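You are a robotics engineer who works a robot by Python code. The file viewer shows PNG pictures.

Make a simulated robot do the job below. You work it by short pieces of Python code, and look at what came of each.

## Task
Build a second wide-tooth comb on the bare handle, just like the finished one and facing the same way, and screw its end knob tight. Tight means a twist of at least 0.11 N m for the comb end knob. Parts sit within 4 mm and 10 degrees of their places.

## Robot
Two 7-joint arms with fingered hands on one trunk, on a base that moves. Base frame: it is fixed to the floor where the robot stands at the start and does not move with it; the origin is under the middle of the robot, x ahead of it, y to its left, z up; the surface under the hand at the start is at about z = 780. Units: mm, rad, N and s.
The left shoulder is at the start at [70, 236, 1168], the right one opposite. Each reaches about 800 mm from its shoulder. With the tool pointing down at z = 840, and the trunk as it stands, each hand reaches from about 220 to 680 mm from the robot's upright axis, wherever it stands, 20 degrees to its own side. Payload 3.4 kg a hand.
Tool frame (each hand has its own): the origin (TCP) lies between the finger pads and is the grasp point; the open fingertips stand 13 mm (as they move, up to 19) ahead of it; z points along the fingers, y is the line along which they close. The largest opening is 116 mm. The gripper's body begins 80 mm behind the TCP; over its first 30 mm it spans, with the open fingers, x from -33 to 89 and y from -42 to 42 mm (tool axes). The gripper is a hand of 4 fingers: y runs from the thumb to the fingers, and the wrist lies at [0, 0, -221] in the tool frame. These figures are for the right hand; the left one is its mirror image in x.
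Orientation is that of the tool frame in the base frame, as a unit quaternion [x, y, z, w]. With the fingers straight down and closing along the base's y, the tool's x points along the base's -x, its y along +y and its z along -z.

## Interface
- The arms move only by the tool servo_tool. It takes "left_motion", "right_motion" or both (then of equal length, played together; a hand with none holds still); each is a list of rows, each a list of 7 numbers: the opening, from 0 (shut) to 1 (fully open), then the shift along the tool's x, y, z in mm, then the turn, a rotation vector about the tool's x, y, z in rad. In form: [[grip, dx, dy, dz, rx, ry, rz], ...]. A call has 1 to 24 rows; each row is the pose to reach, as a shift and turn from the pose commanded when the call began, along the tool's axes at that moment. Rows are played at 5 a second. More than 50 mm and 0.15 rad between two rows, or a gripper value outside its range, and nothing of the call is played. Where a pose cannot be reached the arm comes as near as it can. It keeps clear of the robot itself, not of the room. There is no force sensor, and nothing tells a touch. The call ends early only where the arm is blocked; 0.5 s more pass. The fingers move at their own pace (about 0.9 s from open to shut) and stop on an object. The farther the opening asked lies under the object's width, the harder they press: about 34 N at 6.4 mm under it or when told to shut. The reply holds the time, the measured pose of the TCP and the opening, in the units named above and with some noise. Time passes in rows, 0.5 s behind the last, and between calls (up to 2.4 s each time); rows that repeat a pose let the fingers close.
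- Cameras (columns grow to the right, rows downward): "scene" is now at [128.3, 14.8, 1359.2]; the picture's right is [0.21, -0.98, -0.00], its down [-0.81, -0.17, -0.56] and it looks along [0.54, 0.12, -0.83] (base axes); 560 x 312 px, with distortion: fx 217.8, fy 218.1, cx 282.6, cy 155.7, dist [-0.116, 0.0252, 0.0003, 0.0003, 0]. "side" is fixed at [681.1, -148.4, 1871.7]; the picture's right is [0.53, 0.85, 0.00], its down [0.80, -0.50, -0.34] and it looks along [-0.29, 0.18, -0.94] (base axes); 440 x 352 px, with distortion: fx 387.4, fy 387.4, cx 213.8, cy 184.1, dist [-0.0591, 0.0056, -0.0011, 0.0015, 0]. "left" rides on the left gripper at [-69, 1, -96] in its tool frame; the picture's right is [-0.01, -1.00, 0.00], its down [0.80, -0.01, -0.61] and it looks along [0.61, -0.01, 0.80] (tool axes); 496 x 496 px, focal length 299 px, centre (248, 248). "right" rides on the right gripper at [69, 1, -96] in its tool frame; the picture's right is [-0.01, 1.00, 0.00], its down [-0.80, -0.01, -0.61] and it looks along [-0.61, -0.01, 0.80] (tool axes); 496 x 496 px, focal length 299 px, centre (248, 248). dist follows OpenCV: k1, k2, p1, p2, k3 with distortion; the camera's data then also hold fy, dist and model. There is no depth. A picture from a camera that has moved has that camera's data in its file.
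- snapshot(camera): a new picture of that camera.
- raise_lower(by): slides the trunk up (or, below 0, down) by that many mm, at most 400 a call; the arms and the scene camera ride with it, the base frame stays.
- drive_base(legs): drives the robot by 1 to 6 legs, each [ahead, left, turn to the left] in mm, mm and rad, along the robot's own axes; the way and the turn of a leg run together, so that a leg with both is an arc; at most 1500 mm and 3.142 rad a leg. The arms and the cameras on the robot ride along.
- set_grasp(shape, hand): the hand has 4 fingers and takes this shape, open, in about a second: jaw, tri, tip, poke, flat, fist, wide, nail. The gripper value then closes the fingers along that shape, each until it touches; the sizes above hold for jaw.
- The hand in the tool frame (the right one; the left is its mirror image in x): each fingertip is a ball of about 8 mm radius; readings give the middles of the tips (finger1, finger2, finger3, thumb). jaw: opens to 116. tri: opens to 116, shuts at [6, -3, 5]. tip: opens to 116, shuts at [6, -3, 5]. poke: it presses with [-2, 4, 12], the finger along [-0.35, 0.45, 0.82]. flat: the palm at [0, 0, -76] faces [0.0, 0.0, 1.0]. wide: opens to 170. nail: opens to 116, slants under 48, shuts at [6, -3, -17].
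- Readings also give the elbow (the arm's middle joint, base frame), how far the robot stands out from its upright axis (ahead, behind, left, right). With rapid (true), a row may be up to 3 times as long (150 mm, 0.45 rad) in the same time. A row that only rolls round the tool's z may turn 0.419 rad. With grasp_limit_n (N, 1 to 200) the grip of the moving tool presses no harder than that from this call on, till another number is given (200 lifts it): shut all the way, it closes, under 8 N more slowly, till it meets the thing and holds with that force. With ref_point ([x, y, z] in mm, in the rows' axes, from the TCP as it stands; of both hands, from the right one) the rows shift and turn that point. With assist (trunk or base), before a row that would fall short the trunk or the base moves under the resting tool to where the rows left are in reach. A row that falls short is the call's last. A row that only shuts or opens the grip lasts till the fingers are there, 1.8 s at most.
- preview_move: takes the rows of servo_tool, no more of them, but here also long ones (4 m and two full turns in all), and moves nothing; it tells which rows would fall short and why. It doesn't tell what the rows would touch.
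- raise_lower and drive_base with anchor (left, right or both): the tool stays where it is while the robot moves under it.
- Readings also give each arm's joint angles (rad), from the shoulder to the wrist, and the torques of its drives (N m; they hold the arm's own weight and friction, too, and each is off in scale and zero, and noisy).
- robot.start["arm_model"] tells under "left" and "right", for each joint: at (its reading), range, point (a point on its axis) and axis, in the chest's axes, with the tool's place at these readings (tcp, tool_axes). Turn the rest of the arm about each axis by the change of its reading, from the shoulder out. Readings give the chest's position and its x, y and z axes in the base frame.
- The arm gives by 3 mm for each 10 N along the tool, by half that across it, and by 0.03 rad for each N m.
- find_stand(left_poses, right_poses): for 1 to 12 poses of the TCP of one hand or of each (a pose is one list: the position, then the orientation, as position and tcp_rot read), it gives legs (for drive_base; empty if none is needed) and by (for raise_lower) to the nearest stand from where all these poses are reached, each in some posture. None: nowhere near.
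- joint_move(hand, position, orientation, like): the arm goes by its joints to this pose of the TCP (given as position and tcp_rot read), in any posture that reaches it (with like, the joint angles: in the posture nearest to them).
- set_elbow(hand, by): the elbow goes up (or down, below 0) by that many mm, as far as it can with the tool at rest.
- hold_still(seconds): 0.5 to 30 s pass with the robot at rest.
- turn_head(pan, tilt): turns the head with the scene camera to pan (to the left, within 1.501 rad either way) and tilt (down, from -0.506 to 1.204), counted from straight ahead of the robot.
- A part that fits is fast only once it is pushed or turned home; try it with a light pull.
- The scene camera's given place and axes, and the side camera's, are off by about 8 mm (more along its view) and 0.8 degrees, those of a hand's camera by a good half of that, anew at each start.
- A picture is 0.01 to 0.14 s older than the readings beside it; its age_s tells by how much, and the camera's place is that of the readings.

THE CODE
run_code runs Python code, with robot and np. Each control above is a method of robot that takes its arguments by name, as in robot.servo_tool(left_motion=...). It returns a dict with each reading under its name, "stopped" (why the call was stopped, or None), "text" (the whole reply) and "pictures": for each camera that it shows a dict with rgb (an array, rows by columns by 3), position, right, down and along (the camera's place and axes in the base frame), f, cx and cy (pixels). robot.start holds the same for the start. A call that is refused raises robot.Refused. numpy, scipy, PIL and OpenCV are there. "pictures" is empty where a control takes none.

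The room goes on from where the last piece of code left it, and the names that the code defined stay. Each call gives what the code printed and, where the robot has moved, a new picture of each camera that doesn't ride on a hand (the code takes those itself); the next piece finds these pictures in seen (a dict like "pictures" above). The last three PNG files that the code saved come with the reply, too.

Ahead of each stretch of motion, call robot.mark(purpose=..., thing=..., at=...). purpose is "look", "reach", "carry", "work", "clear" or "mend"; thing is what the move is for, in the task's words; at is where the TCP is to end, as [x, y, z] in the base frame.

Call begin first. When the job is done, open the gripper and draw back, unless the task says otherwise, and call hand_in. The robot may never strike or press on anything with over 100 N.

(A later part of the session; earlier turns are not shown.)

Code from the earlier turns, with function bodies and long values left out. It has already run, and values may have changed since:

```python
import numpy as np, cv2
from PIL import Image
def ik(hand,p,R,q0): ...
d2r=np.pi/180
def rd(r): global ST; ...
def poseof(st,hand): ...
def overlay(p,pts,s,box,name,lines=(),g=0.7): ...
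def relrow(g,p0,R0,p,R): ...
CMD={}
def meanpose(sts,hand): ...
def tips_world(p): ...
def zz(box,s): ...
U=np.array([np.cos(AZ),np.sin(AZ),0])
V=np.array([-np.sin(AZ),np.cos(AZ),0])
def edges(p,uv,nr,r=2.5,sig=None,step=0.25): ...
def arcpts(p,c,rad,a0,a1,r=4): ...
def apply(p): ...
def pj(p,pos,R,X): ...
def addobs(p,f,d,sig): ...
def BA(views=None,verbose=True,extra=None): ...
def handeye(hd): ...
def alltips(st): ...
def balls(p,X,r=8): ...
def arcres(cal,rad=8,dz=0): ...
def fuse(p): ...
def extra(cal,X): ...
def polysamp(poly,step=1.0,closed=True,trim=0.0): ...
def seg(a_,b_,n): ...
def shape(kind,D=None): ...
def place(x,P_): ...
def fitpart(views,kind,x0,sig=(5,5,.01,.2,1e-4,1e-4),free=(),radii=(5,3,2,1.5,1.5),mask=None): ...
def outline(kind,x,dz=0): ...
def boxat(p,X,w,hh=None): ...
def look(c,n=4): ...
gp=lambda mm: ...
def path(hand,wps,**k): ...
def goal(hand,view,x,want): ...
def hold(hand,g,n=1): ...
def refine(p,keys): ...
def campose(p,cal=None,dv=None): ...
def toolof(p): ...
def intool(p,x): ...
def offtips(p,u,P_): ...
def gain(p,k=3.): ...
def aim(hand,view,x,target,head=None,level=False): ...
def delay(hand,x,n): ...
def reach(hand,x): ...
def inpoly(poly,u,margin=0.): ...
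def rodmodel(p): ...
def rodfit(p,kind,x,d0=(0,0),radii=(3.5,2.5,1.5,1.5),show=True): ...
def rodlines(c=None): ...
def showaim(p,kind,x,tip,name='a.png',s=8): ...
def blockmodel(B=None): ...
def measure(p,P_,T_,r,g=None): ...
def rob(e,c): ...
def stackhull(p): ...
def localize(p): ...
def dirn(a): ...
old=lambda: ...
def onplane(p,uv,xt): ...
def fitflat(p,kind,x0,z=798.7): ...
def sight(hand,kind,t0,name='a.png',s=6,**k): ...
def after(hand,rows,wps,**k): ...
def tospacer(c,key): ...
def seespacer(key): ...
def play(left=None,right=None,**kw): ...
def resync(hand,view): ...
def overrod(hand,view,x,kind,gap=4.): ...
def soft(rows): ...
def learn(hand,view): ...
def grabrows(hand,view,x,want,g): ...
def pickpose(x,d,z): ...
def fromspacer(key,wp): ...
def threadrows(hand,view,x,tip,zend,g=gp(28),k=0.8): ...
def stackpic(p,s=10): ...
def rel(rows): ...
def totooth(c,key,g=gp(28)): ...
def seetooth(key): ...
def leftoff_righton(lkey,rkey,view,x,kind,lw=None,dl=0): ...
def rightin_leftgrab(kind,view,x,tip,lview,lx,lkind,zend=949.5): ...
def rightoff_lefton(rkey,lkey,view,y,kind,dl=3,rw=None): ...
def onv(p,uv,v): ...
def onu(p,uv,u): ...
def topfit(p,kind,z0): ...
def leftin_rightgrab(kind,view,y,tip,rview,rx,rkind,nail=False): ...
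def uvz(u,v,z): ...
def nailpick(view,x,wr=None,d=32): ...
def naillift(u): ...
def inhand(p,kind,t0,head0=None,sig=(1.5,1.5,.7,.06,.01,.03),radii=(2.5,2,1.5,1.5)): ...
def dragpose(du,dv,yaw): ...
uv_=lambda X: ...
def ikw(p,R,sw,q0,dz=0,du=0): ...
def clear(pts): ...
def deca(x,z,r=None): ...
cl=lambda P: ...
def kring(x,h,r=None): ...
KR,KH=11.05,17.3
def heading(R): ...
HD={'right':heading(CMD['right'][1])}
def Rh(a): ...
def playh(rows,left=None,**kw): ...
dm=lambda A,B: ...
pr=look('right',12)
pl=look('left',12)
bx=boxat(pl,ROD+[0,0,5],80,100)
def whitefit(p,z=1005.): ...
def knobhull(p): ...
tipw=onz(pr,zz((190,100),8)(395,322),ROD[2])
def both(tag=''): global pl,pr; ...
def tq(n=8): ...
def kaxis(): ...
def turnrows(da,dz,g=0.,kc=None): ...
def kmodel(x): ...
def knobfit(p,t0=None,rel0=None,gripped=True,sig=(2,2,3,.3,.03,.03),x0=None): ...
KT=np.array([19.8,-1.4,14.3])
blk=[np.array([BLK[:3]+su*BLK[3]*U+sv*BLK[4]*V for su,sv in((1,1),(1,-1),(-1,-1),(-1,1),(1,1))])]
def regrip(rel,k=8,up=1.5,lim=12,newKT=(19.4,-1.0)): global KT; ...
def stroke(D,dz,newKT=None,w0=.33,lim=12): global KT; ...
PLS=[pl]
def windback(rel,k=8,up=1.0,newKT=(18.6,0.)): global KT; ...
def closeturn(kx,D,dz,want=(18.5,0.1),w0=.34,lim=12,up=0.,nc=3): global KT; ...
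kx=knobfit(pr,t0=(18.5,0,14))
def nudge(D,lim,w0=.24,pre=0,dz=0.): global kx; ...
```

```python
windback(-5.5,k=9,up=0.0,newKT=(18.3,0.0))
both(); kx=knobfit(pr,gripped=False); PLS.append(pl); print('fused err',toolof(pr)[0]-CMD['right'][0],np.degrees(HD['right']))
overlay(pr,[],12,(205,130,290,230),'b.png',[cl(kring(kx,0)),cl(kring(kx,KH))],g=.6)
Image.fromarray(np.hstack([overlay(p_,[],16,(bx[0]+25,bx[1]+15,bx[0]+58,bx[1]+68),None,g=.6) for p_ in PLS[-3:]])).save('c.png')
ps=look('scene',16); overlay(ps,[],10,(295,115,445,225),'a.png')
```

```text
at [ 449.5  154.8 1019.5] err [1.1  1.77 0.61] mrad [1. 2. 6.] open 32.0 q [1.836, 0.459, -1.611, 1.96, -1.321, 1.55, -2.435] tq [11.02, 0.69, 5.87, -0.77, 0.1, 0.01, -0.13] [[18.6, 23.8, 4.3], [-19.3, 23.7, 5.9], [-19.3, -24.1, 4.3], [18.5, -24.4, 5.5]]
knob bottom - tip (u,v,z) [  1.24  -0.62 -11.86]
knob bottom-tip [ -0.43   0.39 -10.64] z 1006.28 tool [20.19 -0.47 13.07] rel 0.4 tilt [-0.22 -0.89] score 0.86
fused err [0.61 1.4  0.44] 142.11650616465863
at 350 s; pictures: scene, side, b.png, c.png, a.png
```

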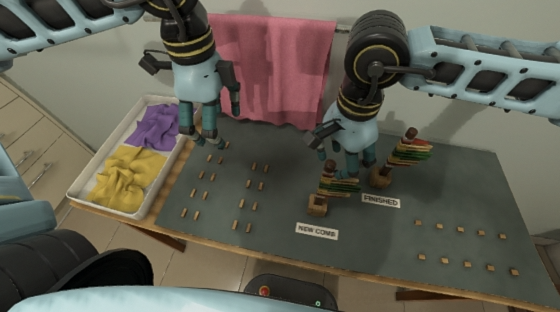

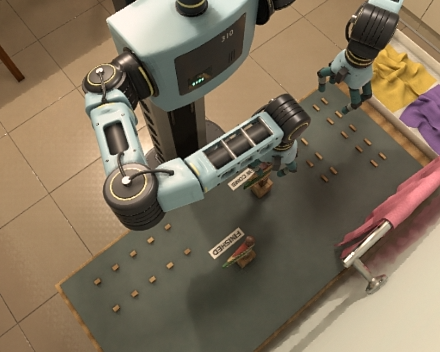

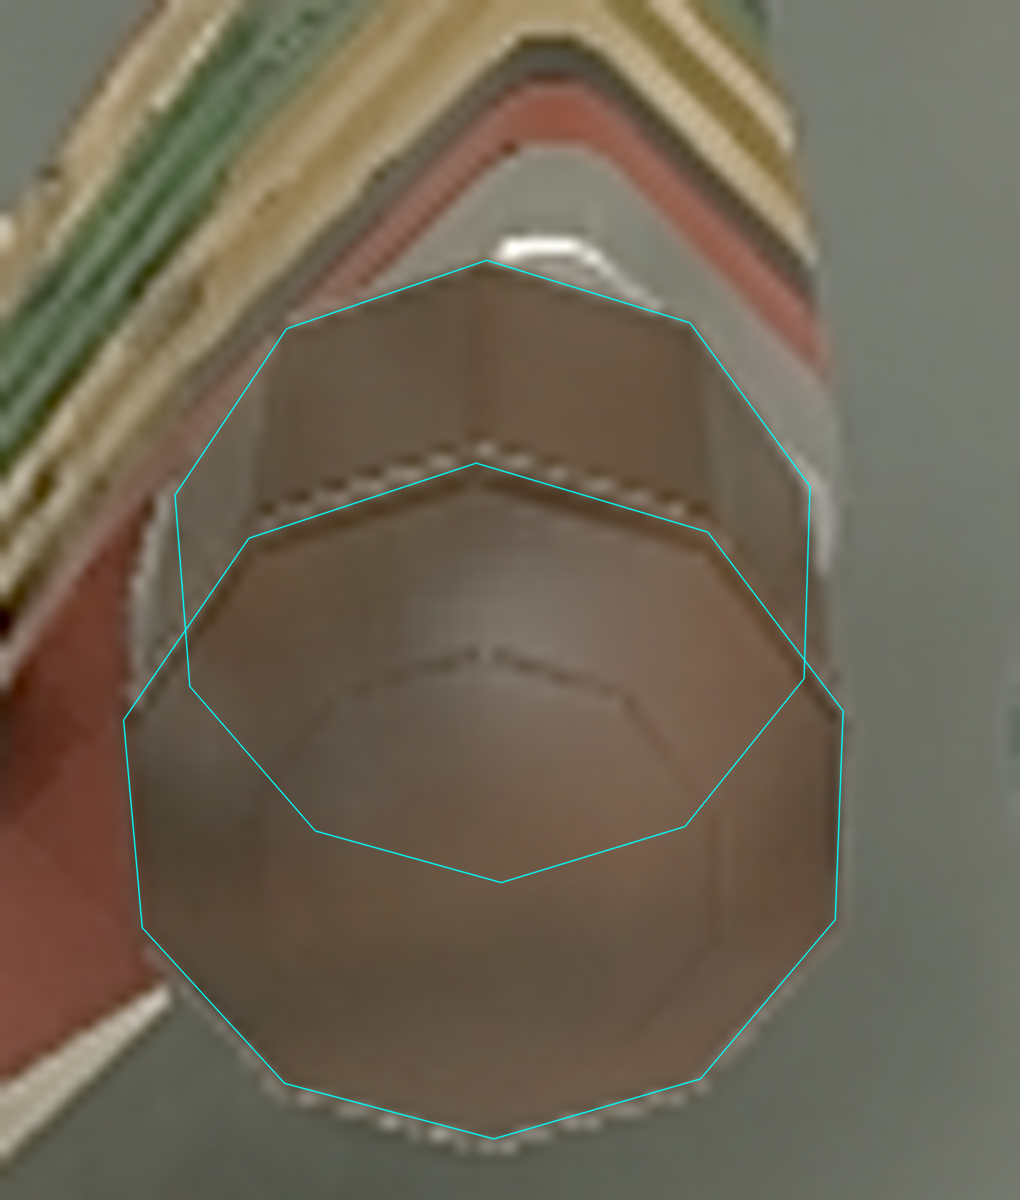

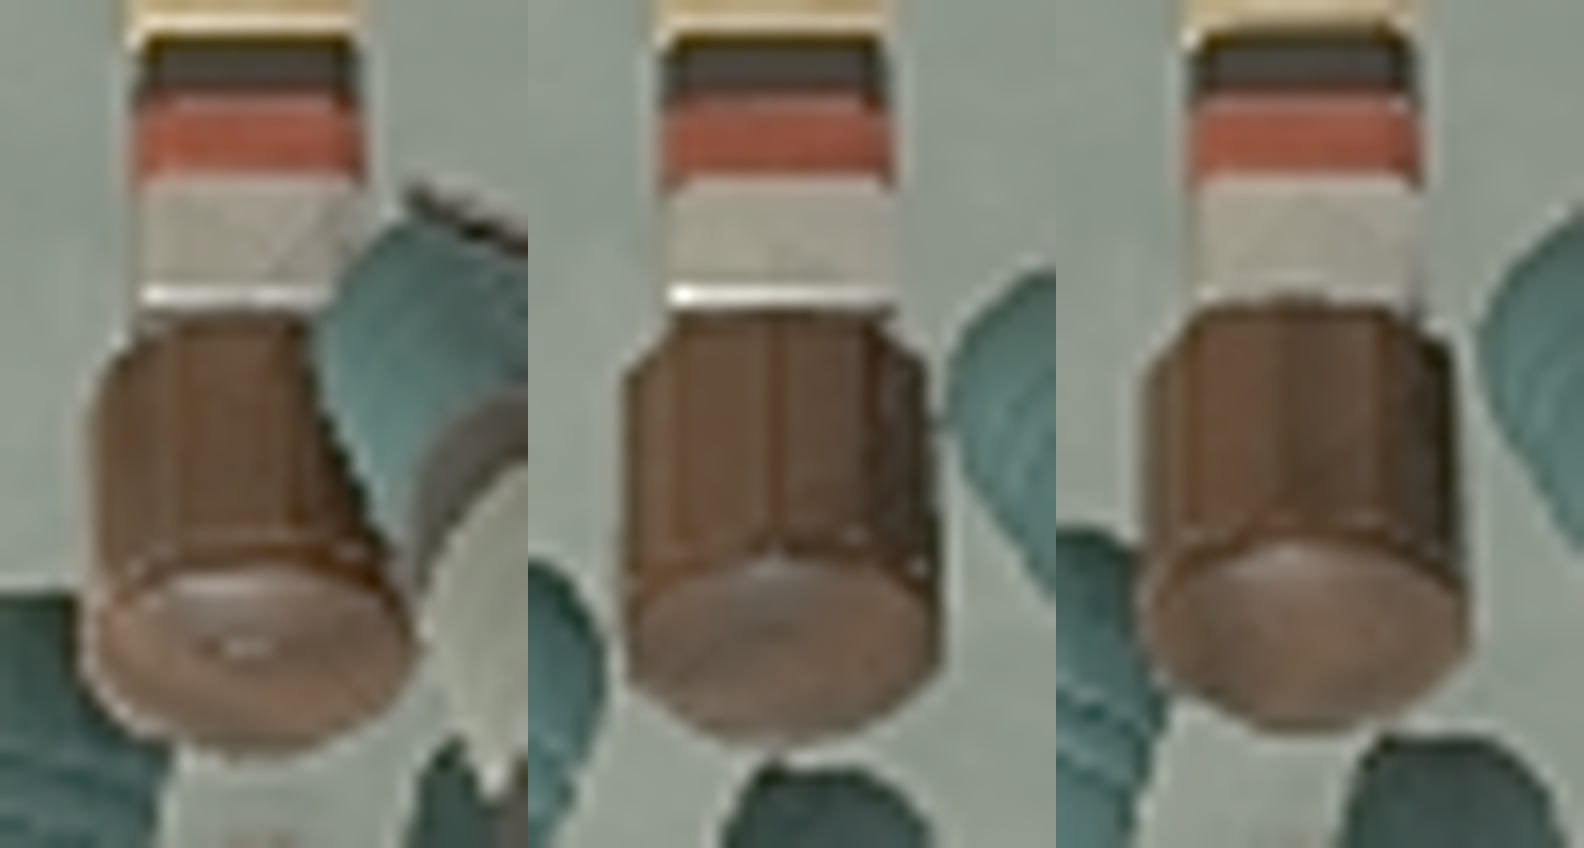

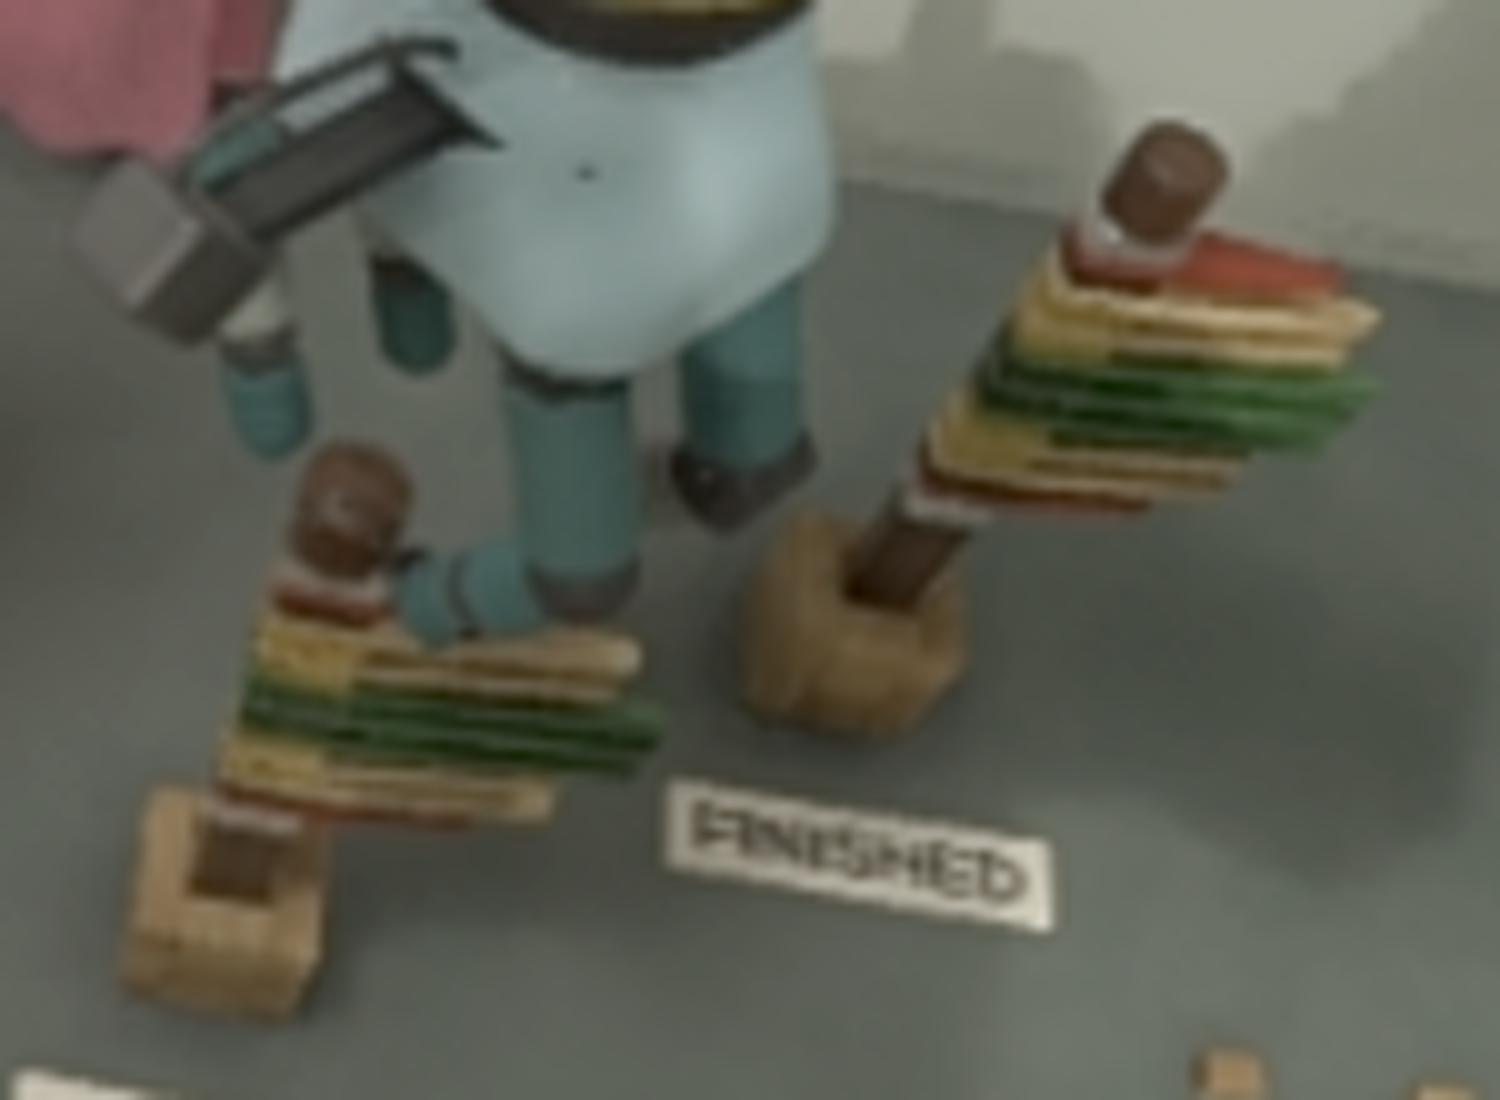

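```python
closeturn(kx,2.7,0.4,want=(18.8,-0.2),w0=.27,lim=15,up=0.,nc=4)
both(); kx=knobfit(pr,t0=(18.8,0,13.5)); print('fused err',toolof(pr)[0]-CMD['right'][0],np.degrees(HD['right']))
overlay(pr,[],12,(205,130,290,230),'b.png',[cl(kring(kx,0)),cl(kring(kx,KH))],g=.6)
overlay(pr,[],2,(0,0,496,496),'a.png',blk)
```

```text
18 axis [ -1.12  -0.85 -12.33]
at [ 412.3  170.7 1019.2] err [-1.48  1.73  0.71] mrad [-4. -2. -1.] open 11.8 q [2.1, 0.36, -1.815, 2.023, -1.14, 1.333, 0.326] tq [10.81, 0.8, 5.84, -1.84, 0.2, 0.11, -0.04] [[19.3, 17.7, 4.9], [-19.0, 2.9, 2.9], [-18.8, -7.3, 2.9], [19.0, -12.9, 4.0]]
knob bottom - tip (u,v,z) [ -1.57   0.61 -12.58]
knob bottom-tip [ -2.27  -1.4  -10.6 ] z 1006.32 tool [18.83  1.93 12.32] rel 5.4 tilt [-1.18 -0.25] score 0.66
fused err [-0.63  1.46  0.13] -12.582098520663653
at 355 s; pictures: scene, side, c.png, b.png, a.png
```

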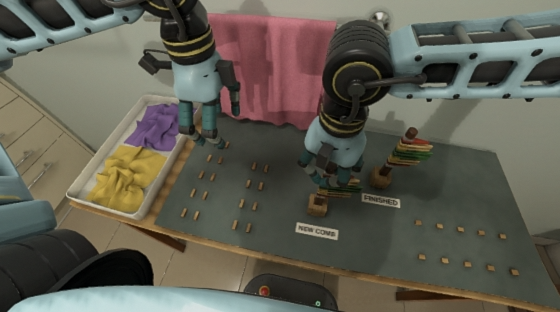

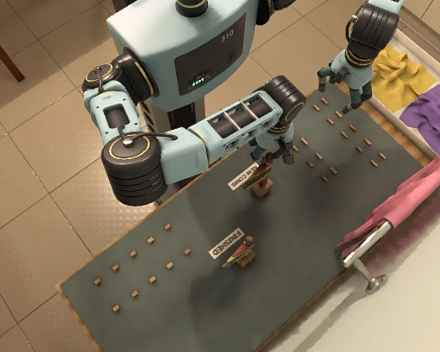

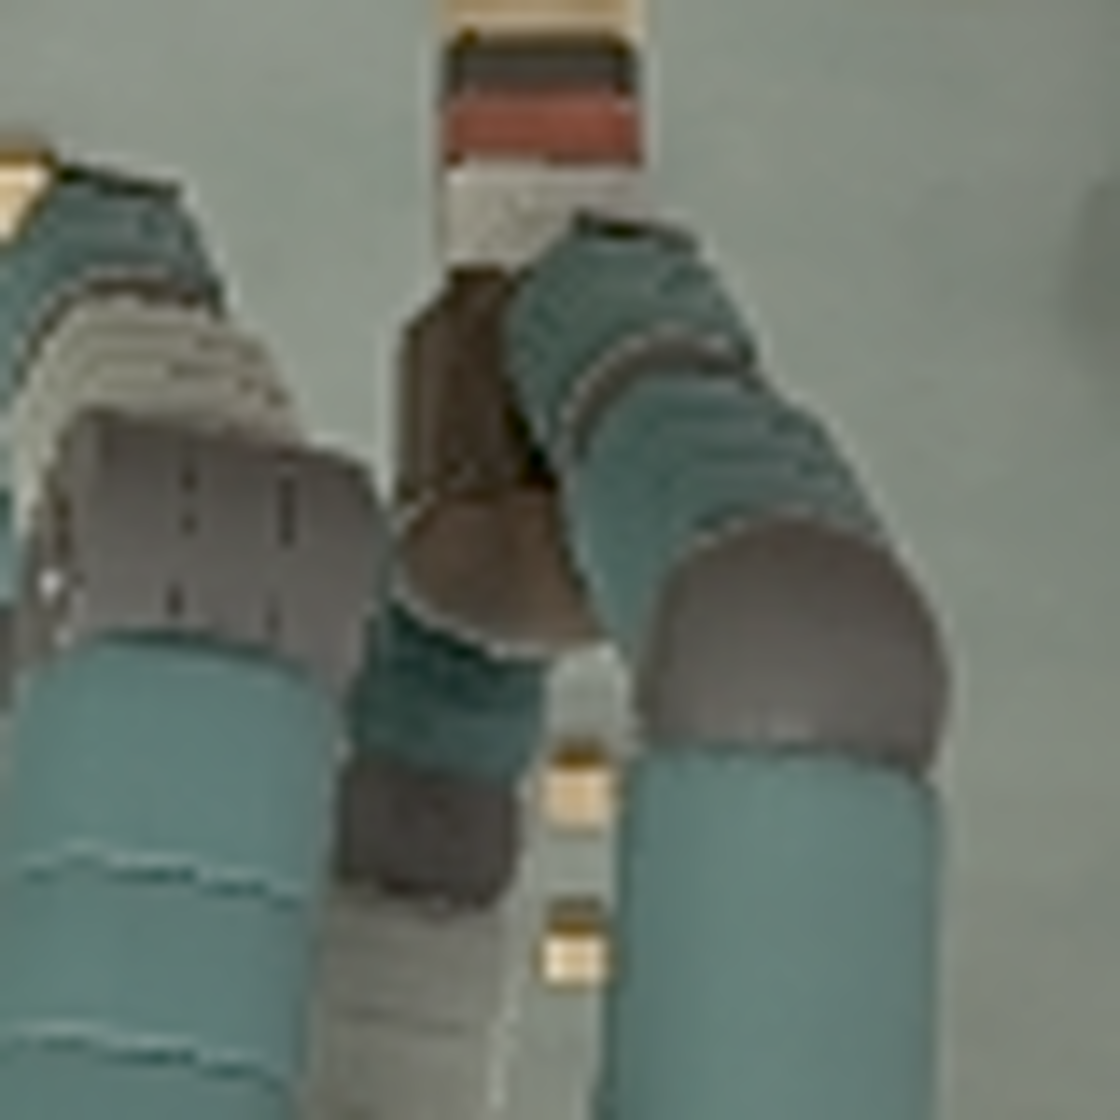

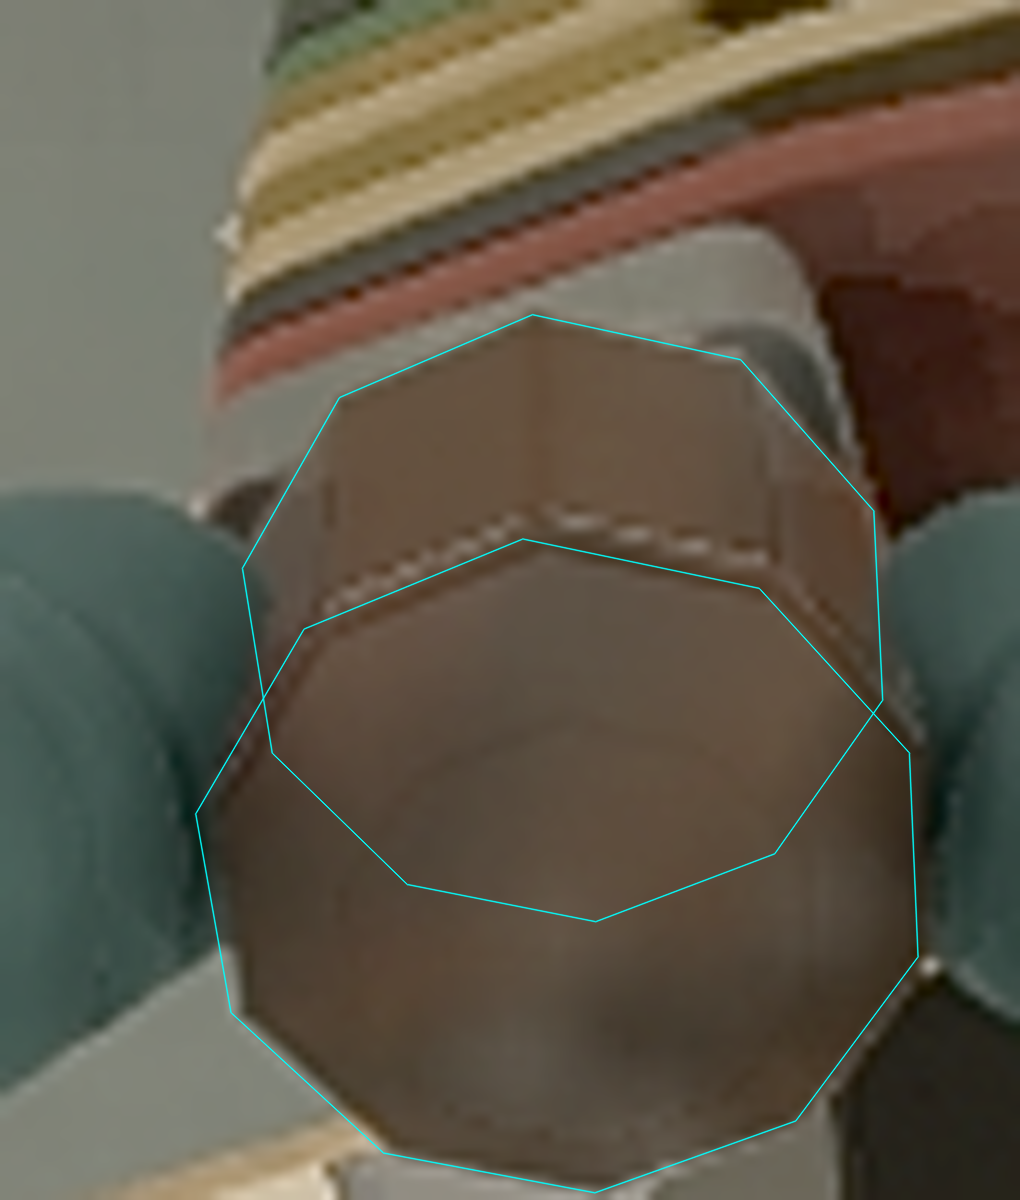

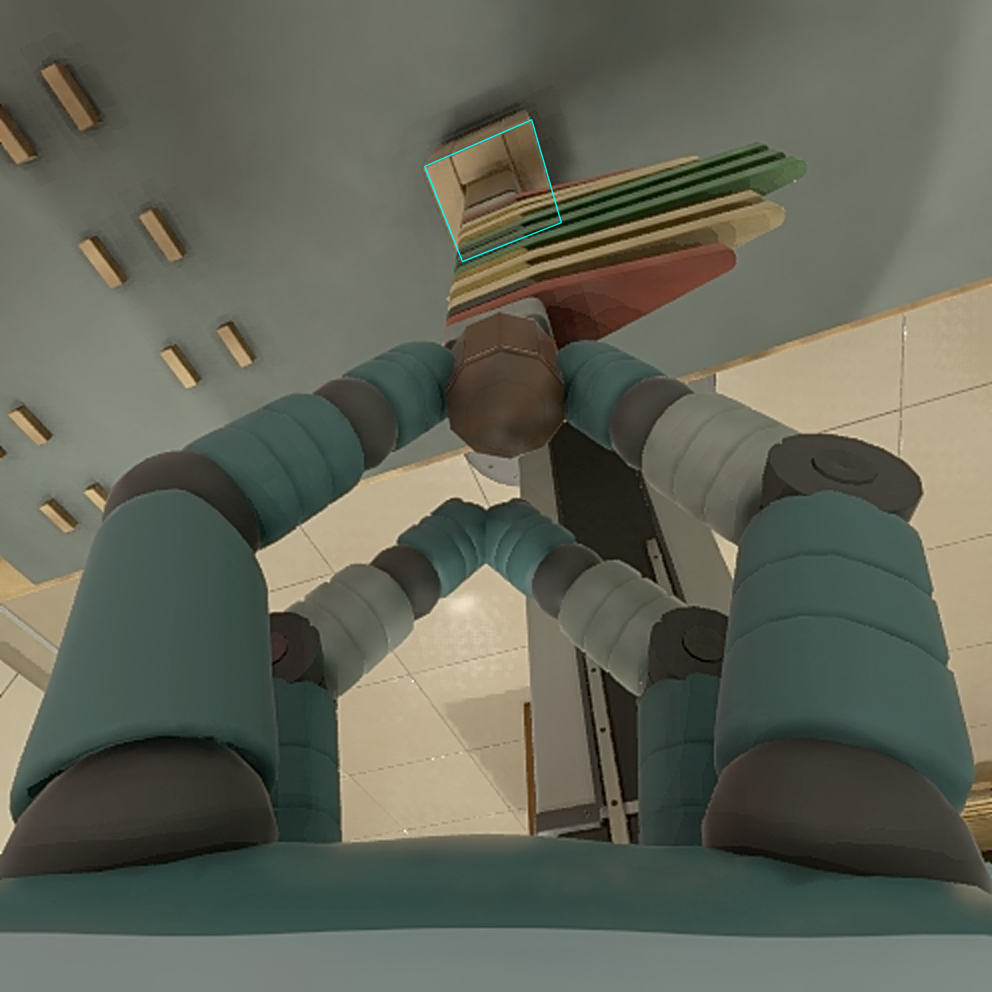

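```python
AX=tipw+0.0*U-1.4*V
def nudge(D,lim,w0=.24,pre=0,dz=0.,newKT=None):
    global kx,KT
    w=np.r_[.5,[1.]*max(1,int(np.ceil(D/w0-1.))),.5]; da=np.r_[[0.]*pre,w/w.sum()*D]
    kc=kaxis(); k1=np.r_[AX[:2],kc[2]]; K0_=KT.copy(); K1=K0_ if newKT is None else np.array([*newKT,KT[2]]); rows=[]
    for i,s in enumerate(np.cumsum(da)):
        b=min(1,(i+1)/min(3,len(da))); a=HD['right']-s
        rows.append((kc+b*(k1-kc)-[0,0,dz*s/D]-Rh(a)@(K0_+b*(K1-K0_)),a,0.))
    robot.mark(purpose='work',thing='comb end knob',at=rows[-1][0].tolist())
    playh(rows,grasp_limit_n=lim,**({'rapid':True} if da.max()>.145 else {})); KT=K1
    k0_=kx.copy(); both(); pm,Rm=toolof(pr); kx=knobfit(pr,t0=(KT[0],KT[1],13.))
    dk=np.degrees((k0_[3]-kx[3]+0.05)%(np.pi/5)-0.05); print('hand turned %.1f (mod 36: %.1f), knob turned %.1f (mod 36)'%(np.degrees(D),np.degrees(D)%36,dk),'fused err',pm-CMD['right'][0],'heading',np.degrees(HD['right']))
    overlay(pr,[],12,(205,130,290,230),'b.png',[cl(kring(kx,0)),cl(kring(kx,KH))],g=.6)
    overlay(pr,[],2,(0,0,496,496),'a.png',blk)
nudge(1.4,15,dz=.1,newKT=(18.6,2.2))
```

```text
at [ 435.7  185.1 1017.6] err [-0.76  1.97 -0.79] mrad [-3.  3.  6.] open 11.3 q [2.243, 0.257, -1.979, 1.909, -0.991, 1.208, 1.578] tq [10.81, 1.91, 5.18, -2.76, 0.14, 0.13, -0.07] [[19.4, 17.0, 4.2], [-19.0, 2.9, 2.9], [-18.8, -7.3, 2.9], [18.5, -13.8, 3.4]]
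knob bottom - tip (u,v,z) [ -0.27   0.17 -13.13]
knob bottom-tip [  0.01   0.09 -11.14] z 1005.77 tool [18.63  1.91 12.31] rel 5.5 tilt [ 0.92 -0.07] score 0.80
hand turned 80.2 (mod 36: 8.2), knob turned 7.6 (mod 36) fused err [-0.58  1.57 -0.36] heading -92.7961898389789
at 357 s; pictures: scene, side, c.png, b.png, a.png
```

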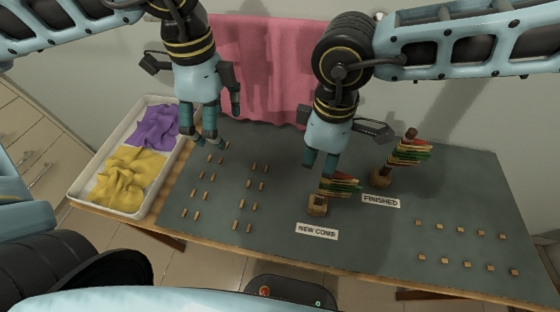

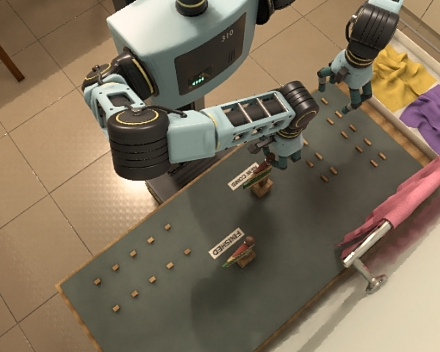

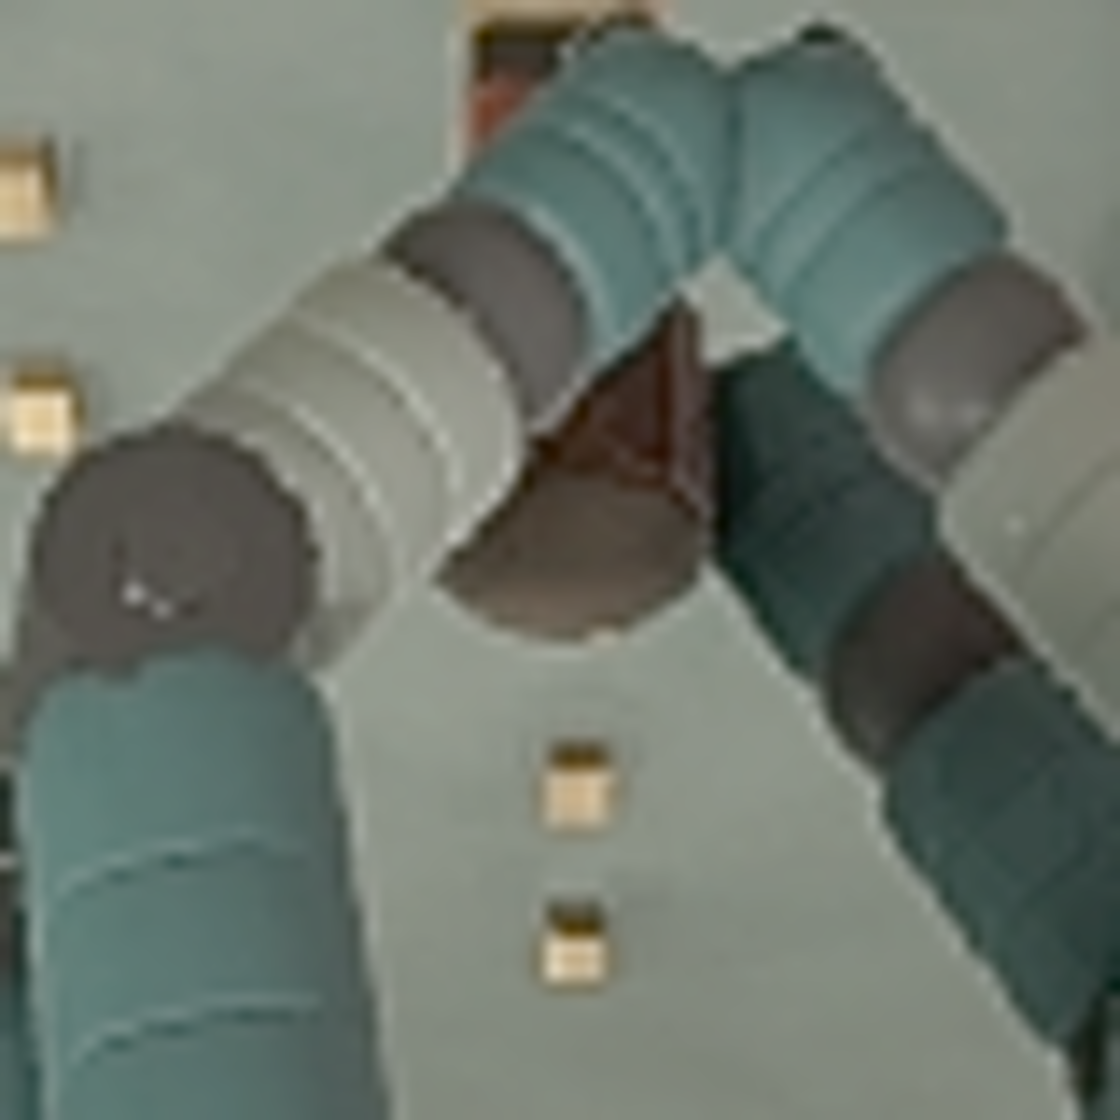

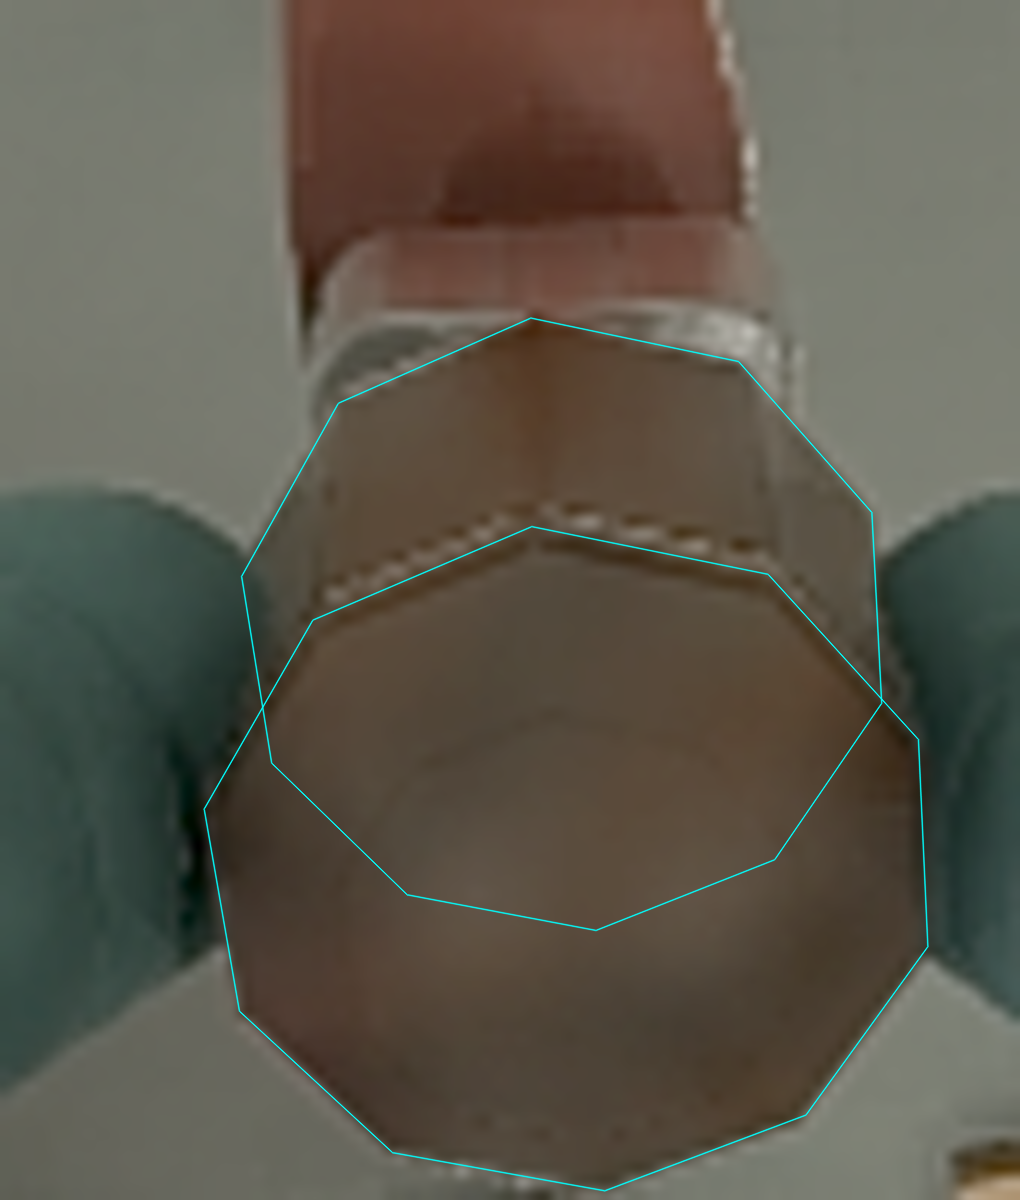

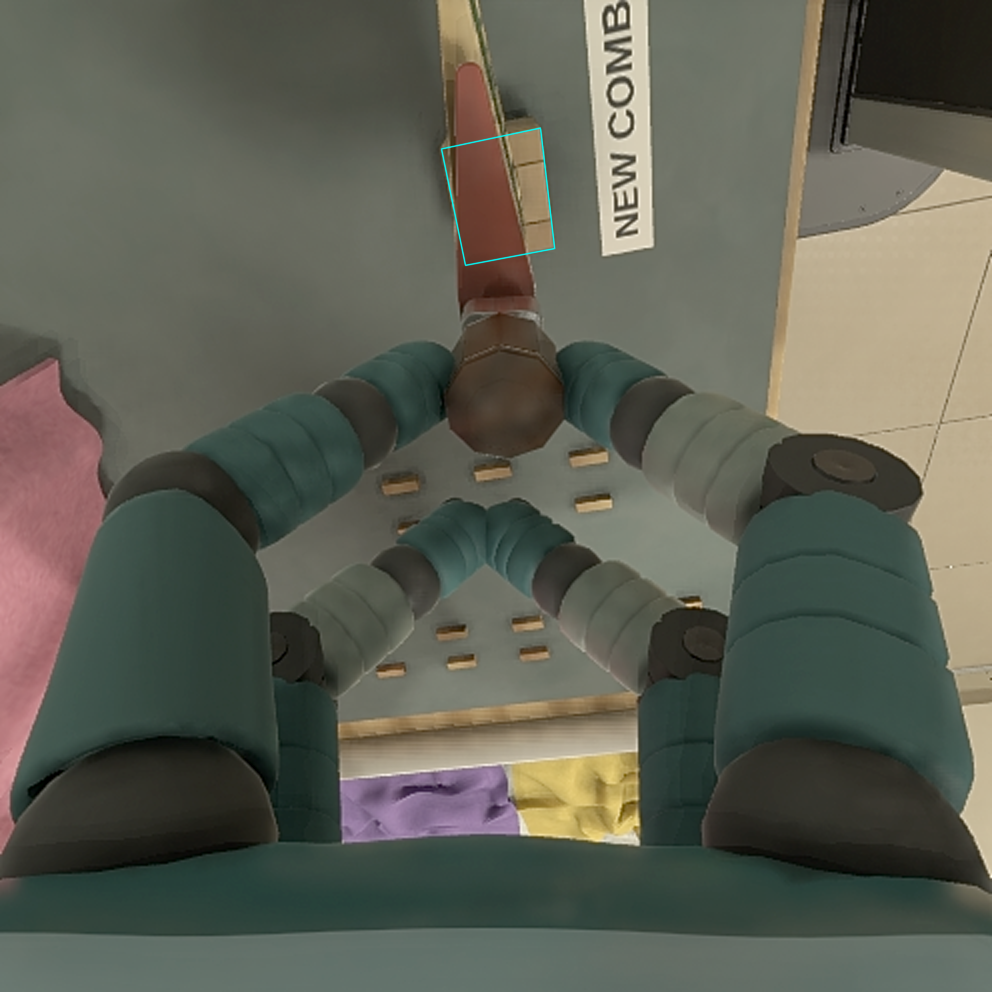

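```python
nudge(1.42,15,dz=0.,newKT=(18.6,2.0))
```

```text
at [ 446.4  165.8 1020.4] err [-5.67  1.23  2.01] mrad [-2.  6.  2.] open 8.9 q [2.466, 0.188, -2.217, 1.92, -0.742, 1.044, 2.784] tq [13.05, 4.4, 1.11, -8.68, -2.72, -0.8, 0.02] [[19.6, 11.4, 3.3], [-19.0, 2.9, 2.9], [-18.8, -7.3, 2.9], [19.2, -7.7, 2.2]]
knob bottom - tip (u,v,z) [ -6.37   0.56 -11.5 ]
knob bottom-tip [ -4.67   1.38 -12.66] z 1004.26 tool [16.91  2.87 15.45] rel -17.2 tilt [ 0.44 -1.74] score 0.43
hand turned 81.4 (mod 36: 9.4), knob turned 32.4 (mod 36) fused err [-6.49  1.19  1.23] heading -174.15619674755578
at 359 s; pictures: scene, side, c.png, b.png, a.png
```

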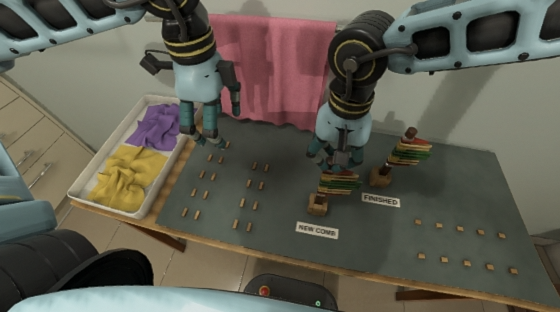

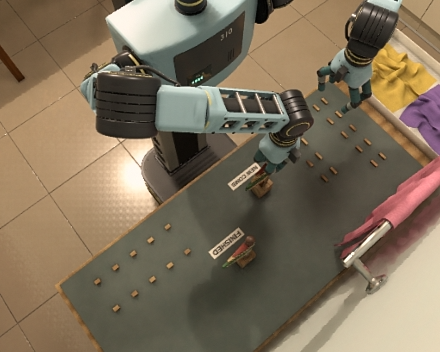

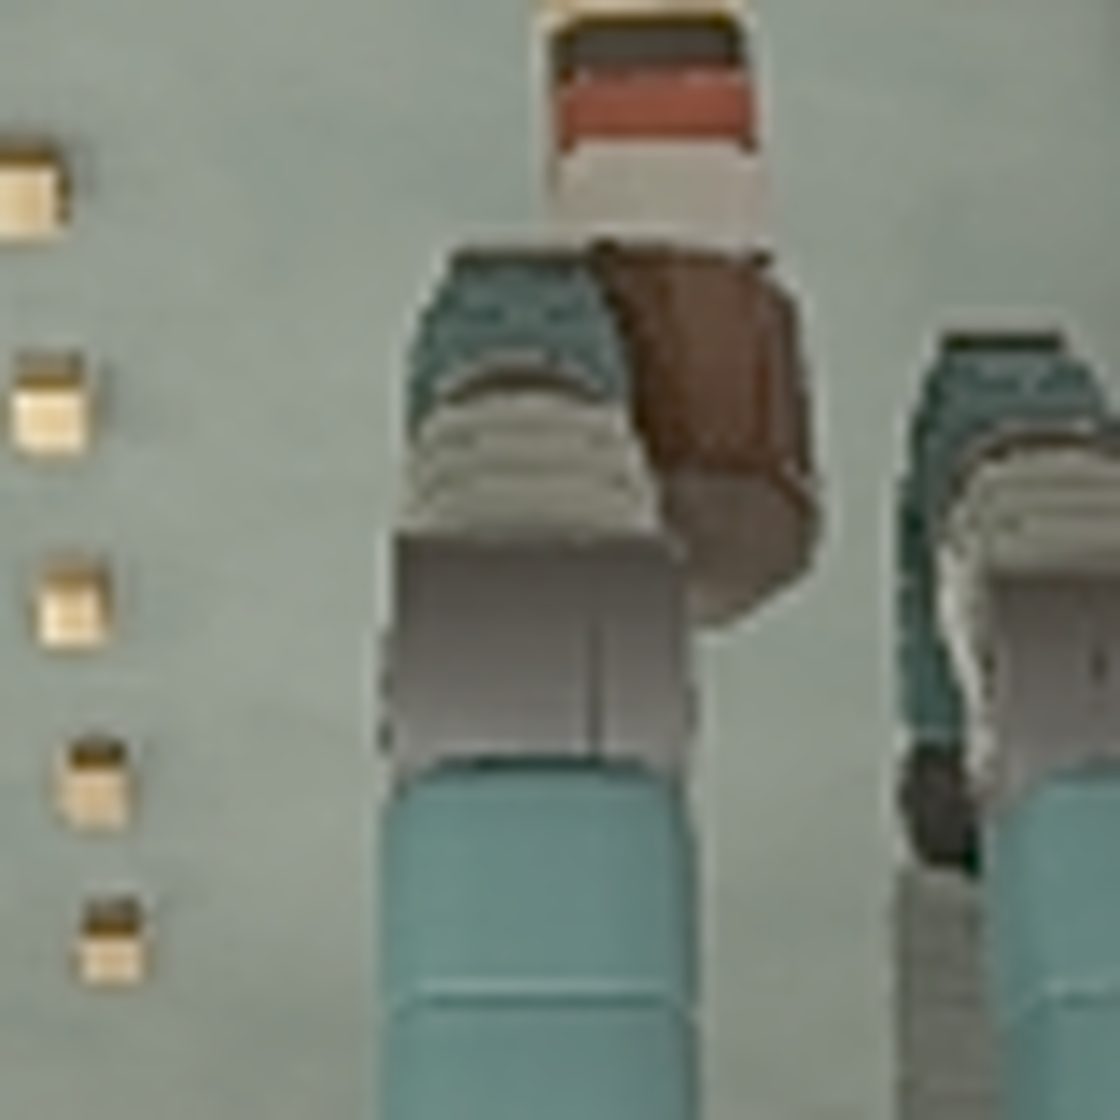

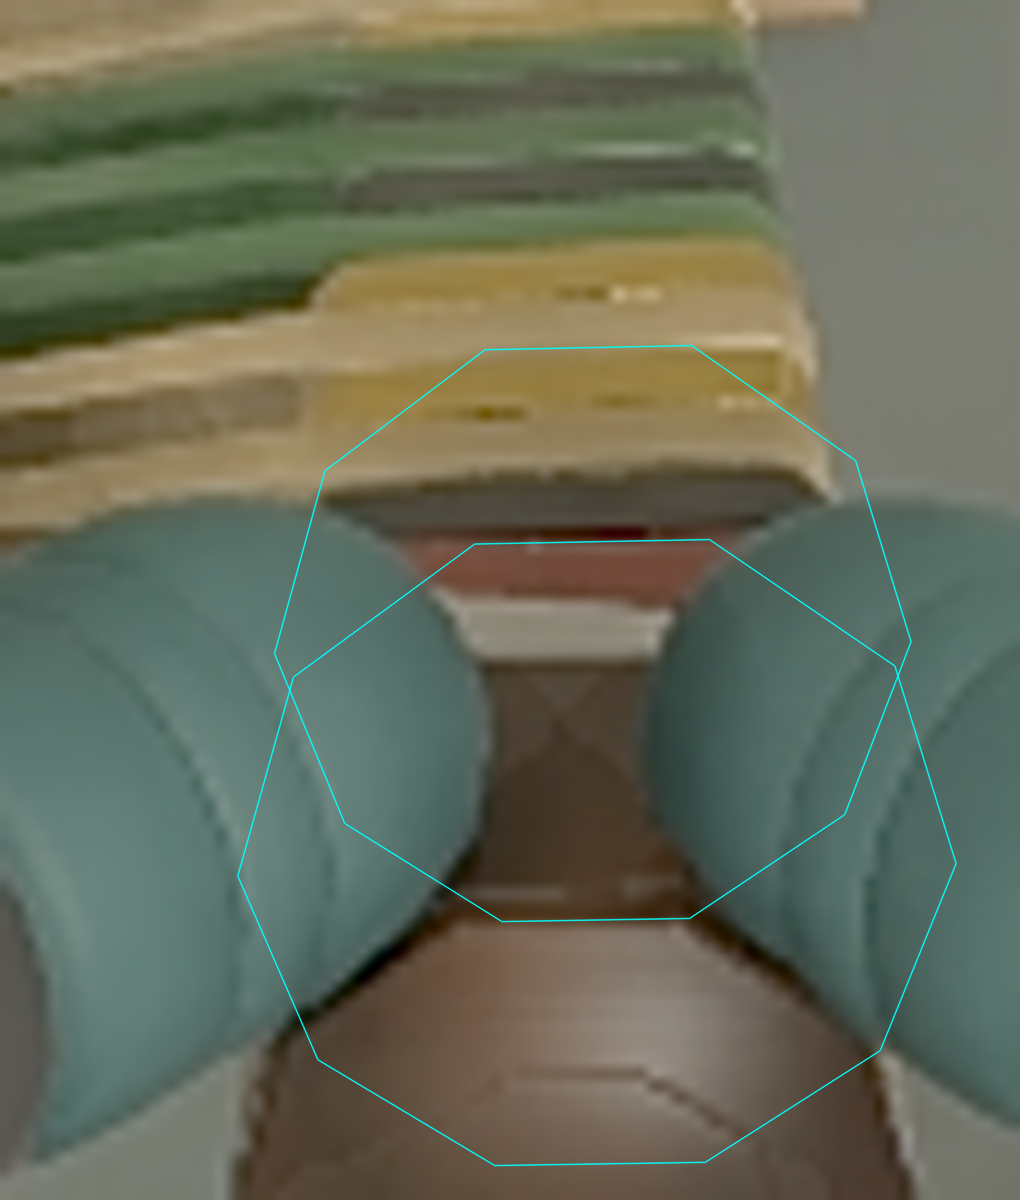

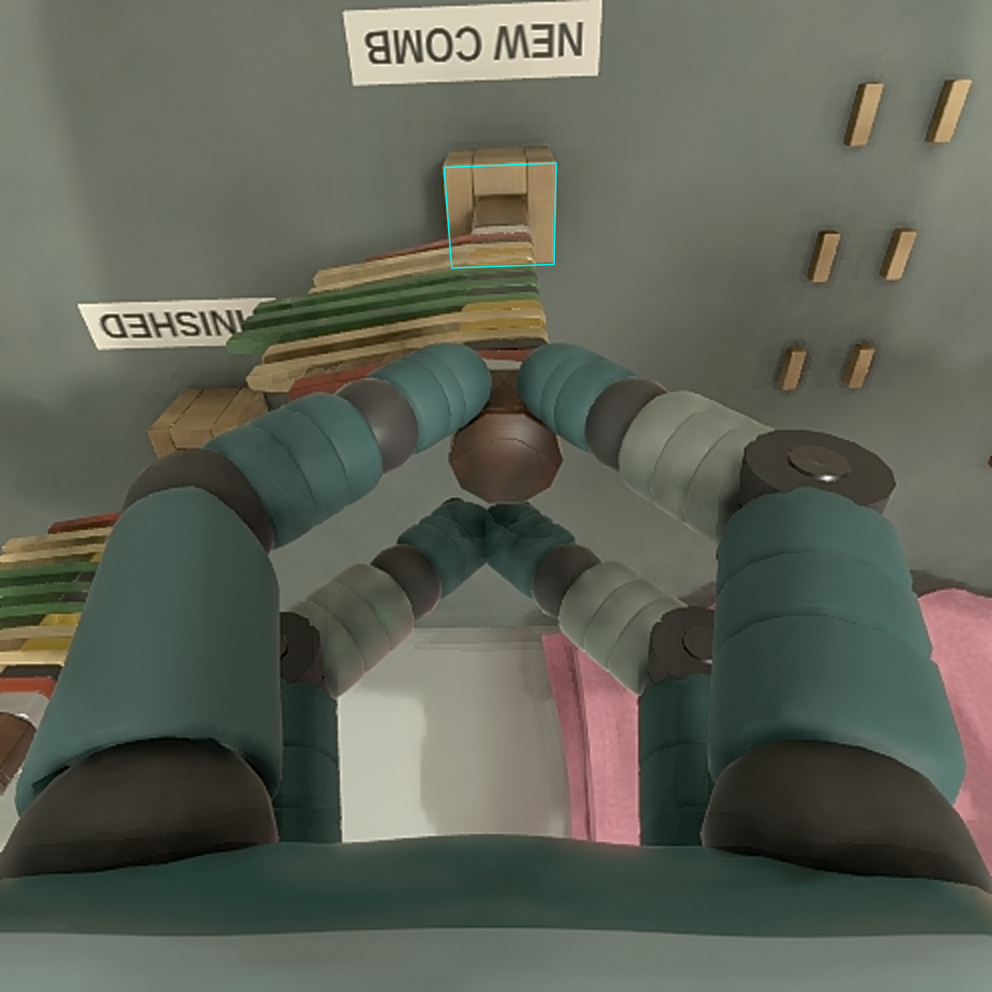

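```python
kc=kaxis(); h0=HD['right']; g=gp(32); D=54*d2r; K0_=KT.copy(); K1=np.array([18.7,0.,KT[2]])
rows=[(CMD['right'][0],h0,g)]*2
for t in (.12,.36,.64,.88,1.): rows.append((kc+[0,0,.5*t]-Rh(h0+t*D)@(K0_+t*(K1-K0_)),h0+t*D,g))
robot.mark(purpose='mend',thing='comb end knob',at=rows[-1][0].tolist())
playh(rows,rapid=True); KT=K1
both(); kx=knobfit(pr,t0=(18.7,0,13),gripped=False); PLS.append(pl); print('fused err',toolof(pr)[0]-CMD['right'][0],np.degrees(HD['right']))
overlay(pr,[],12,(205,130,290,230),'b.png',[cl(kring(kx,0)),cl(kring(kx,KH))],g=.6)
overlay(pr,[],2,(0,0,496,496),'a.png',blk)
Image.fromarray(np.hstack([overlay(p_,[],6,(bx[0]-10,bx[1]-90,bx[2]+10,bx[3]-10),None,g=.6) for p_ in (PLS[-2],pl)])).save('c.png')
```

```text
at [ 443.1  182.8 1019.7] err [0.35 1.97 0.81] mrad [-4.  2.  4.] open 32.6 q [2.309, 0.234, -2.047, 1.894, -0.918, 1.164, 1.993] tq [9.82, 2.37, 4.45, -3.03, 0.1, 0.09, -0.13] [[19.1, 24.0, 4.5], [-18.5, 23.8, 4.2], [-18.4, -23.0, 5.7], [19.1, -23.9, 5.0]]
knob bottom - tip (u,v,z) [  0.12   0.2  -11.23]
knob bottom-tip [  0.13   0.42 -11.48] z 1005.44 tool [18.52  0.13 14.55] rel 0.4 tilt [ 0.99 -0.15] score 0.83
fused err [-0.12  1.68  1.03] -120.15619674755577
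at 362 s; pictures: scene, side, b.png, a.png, c.png
```

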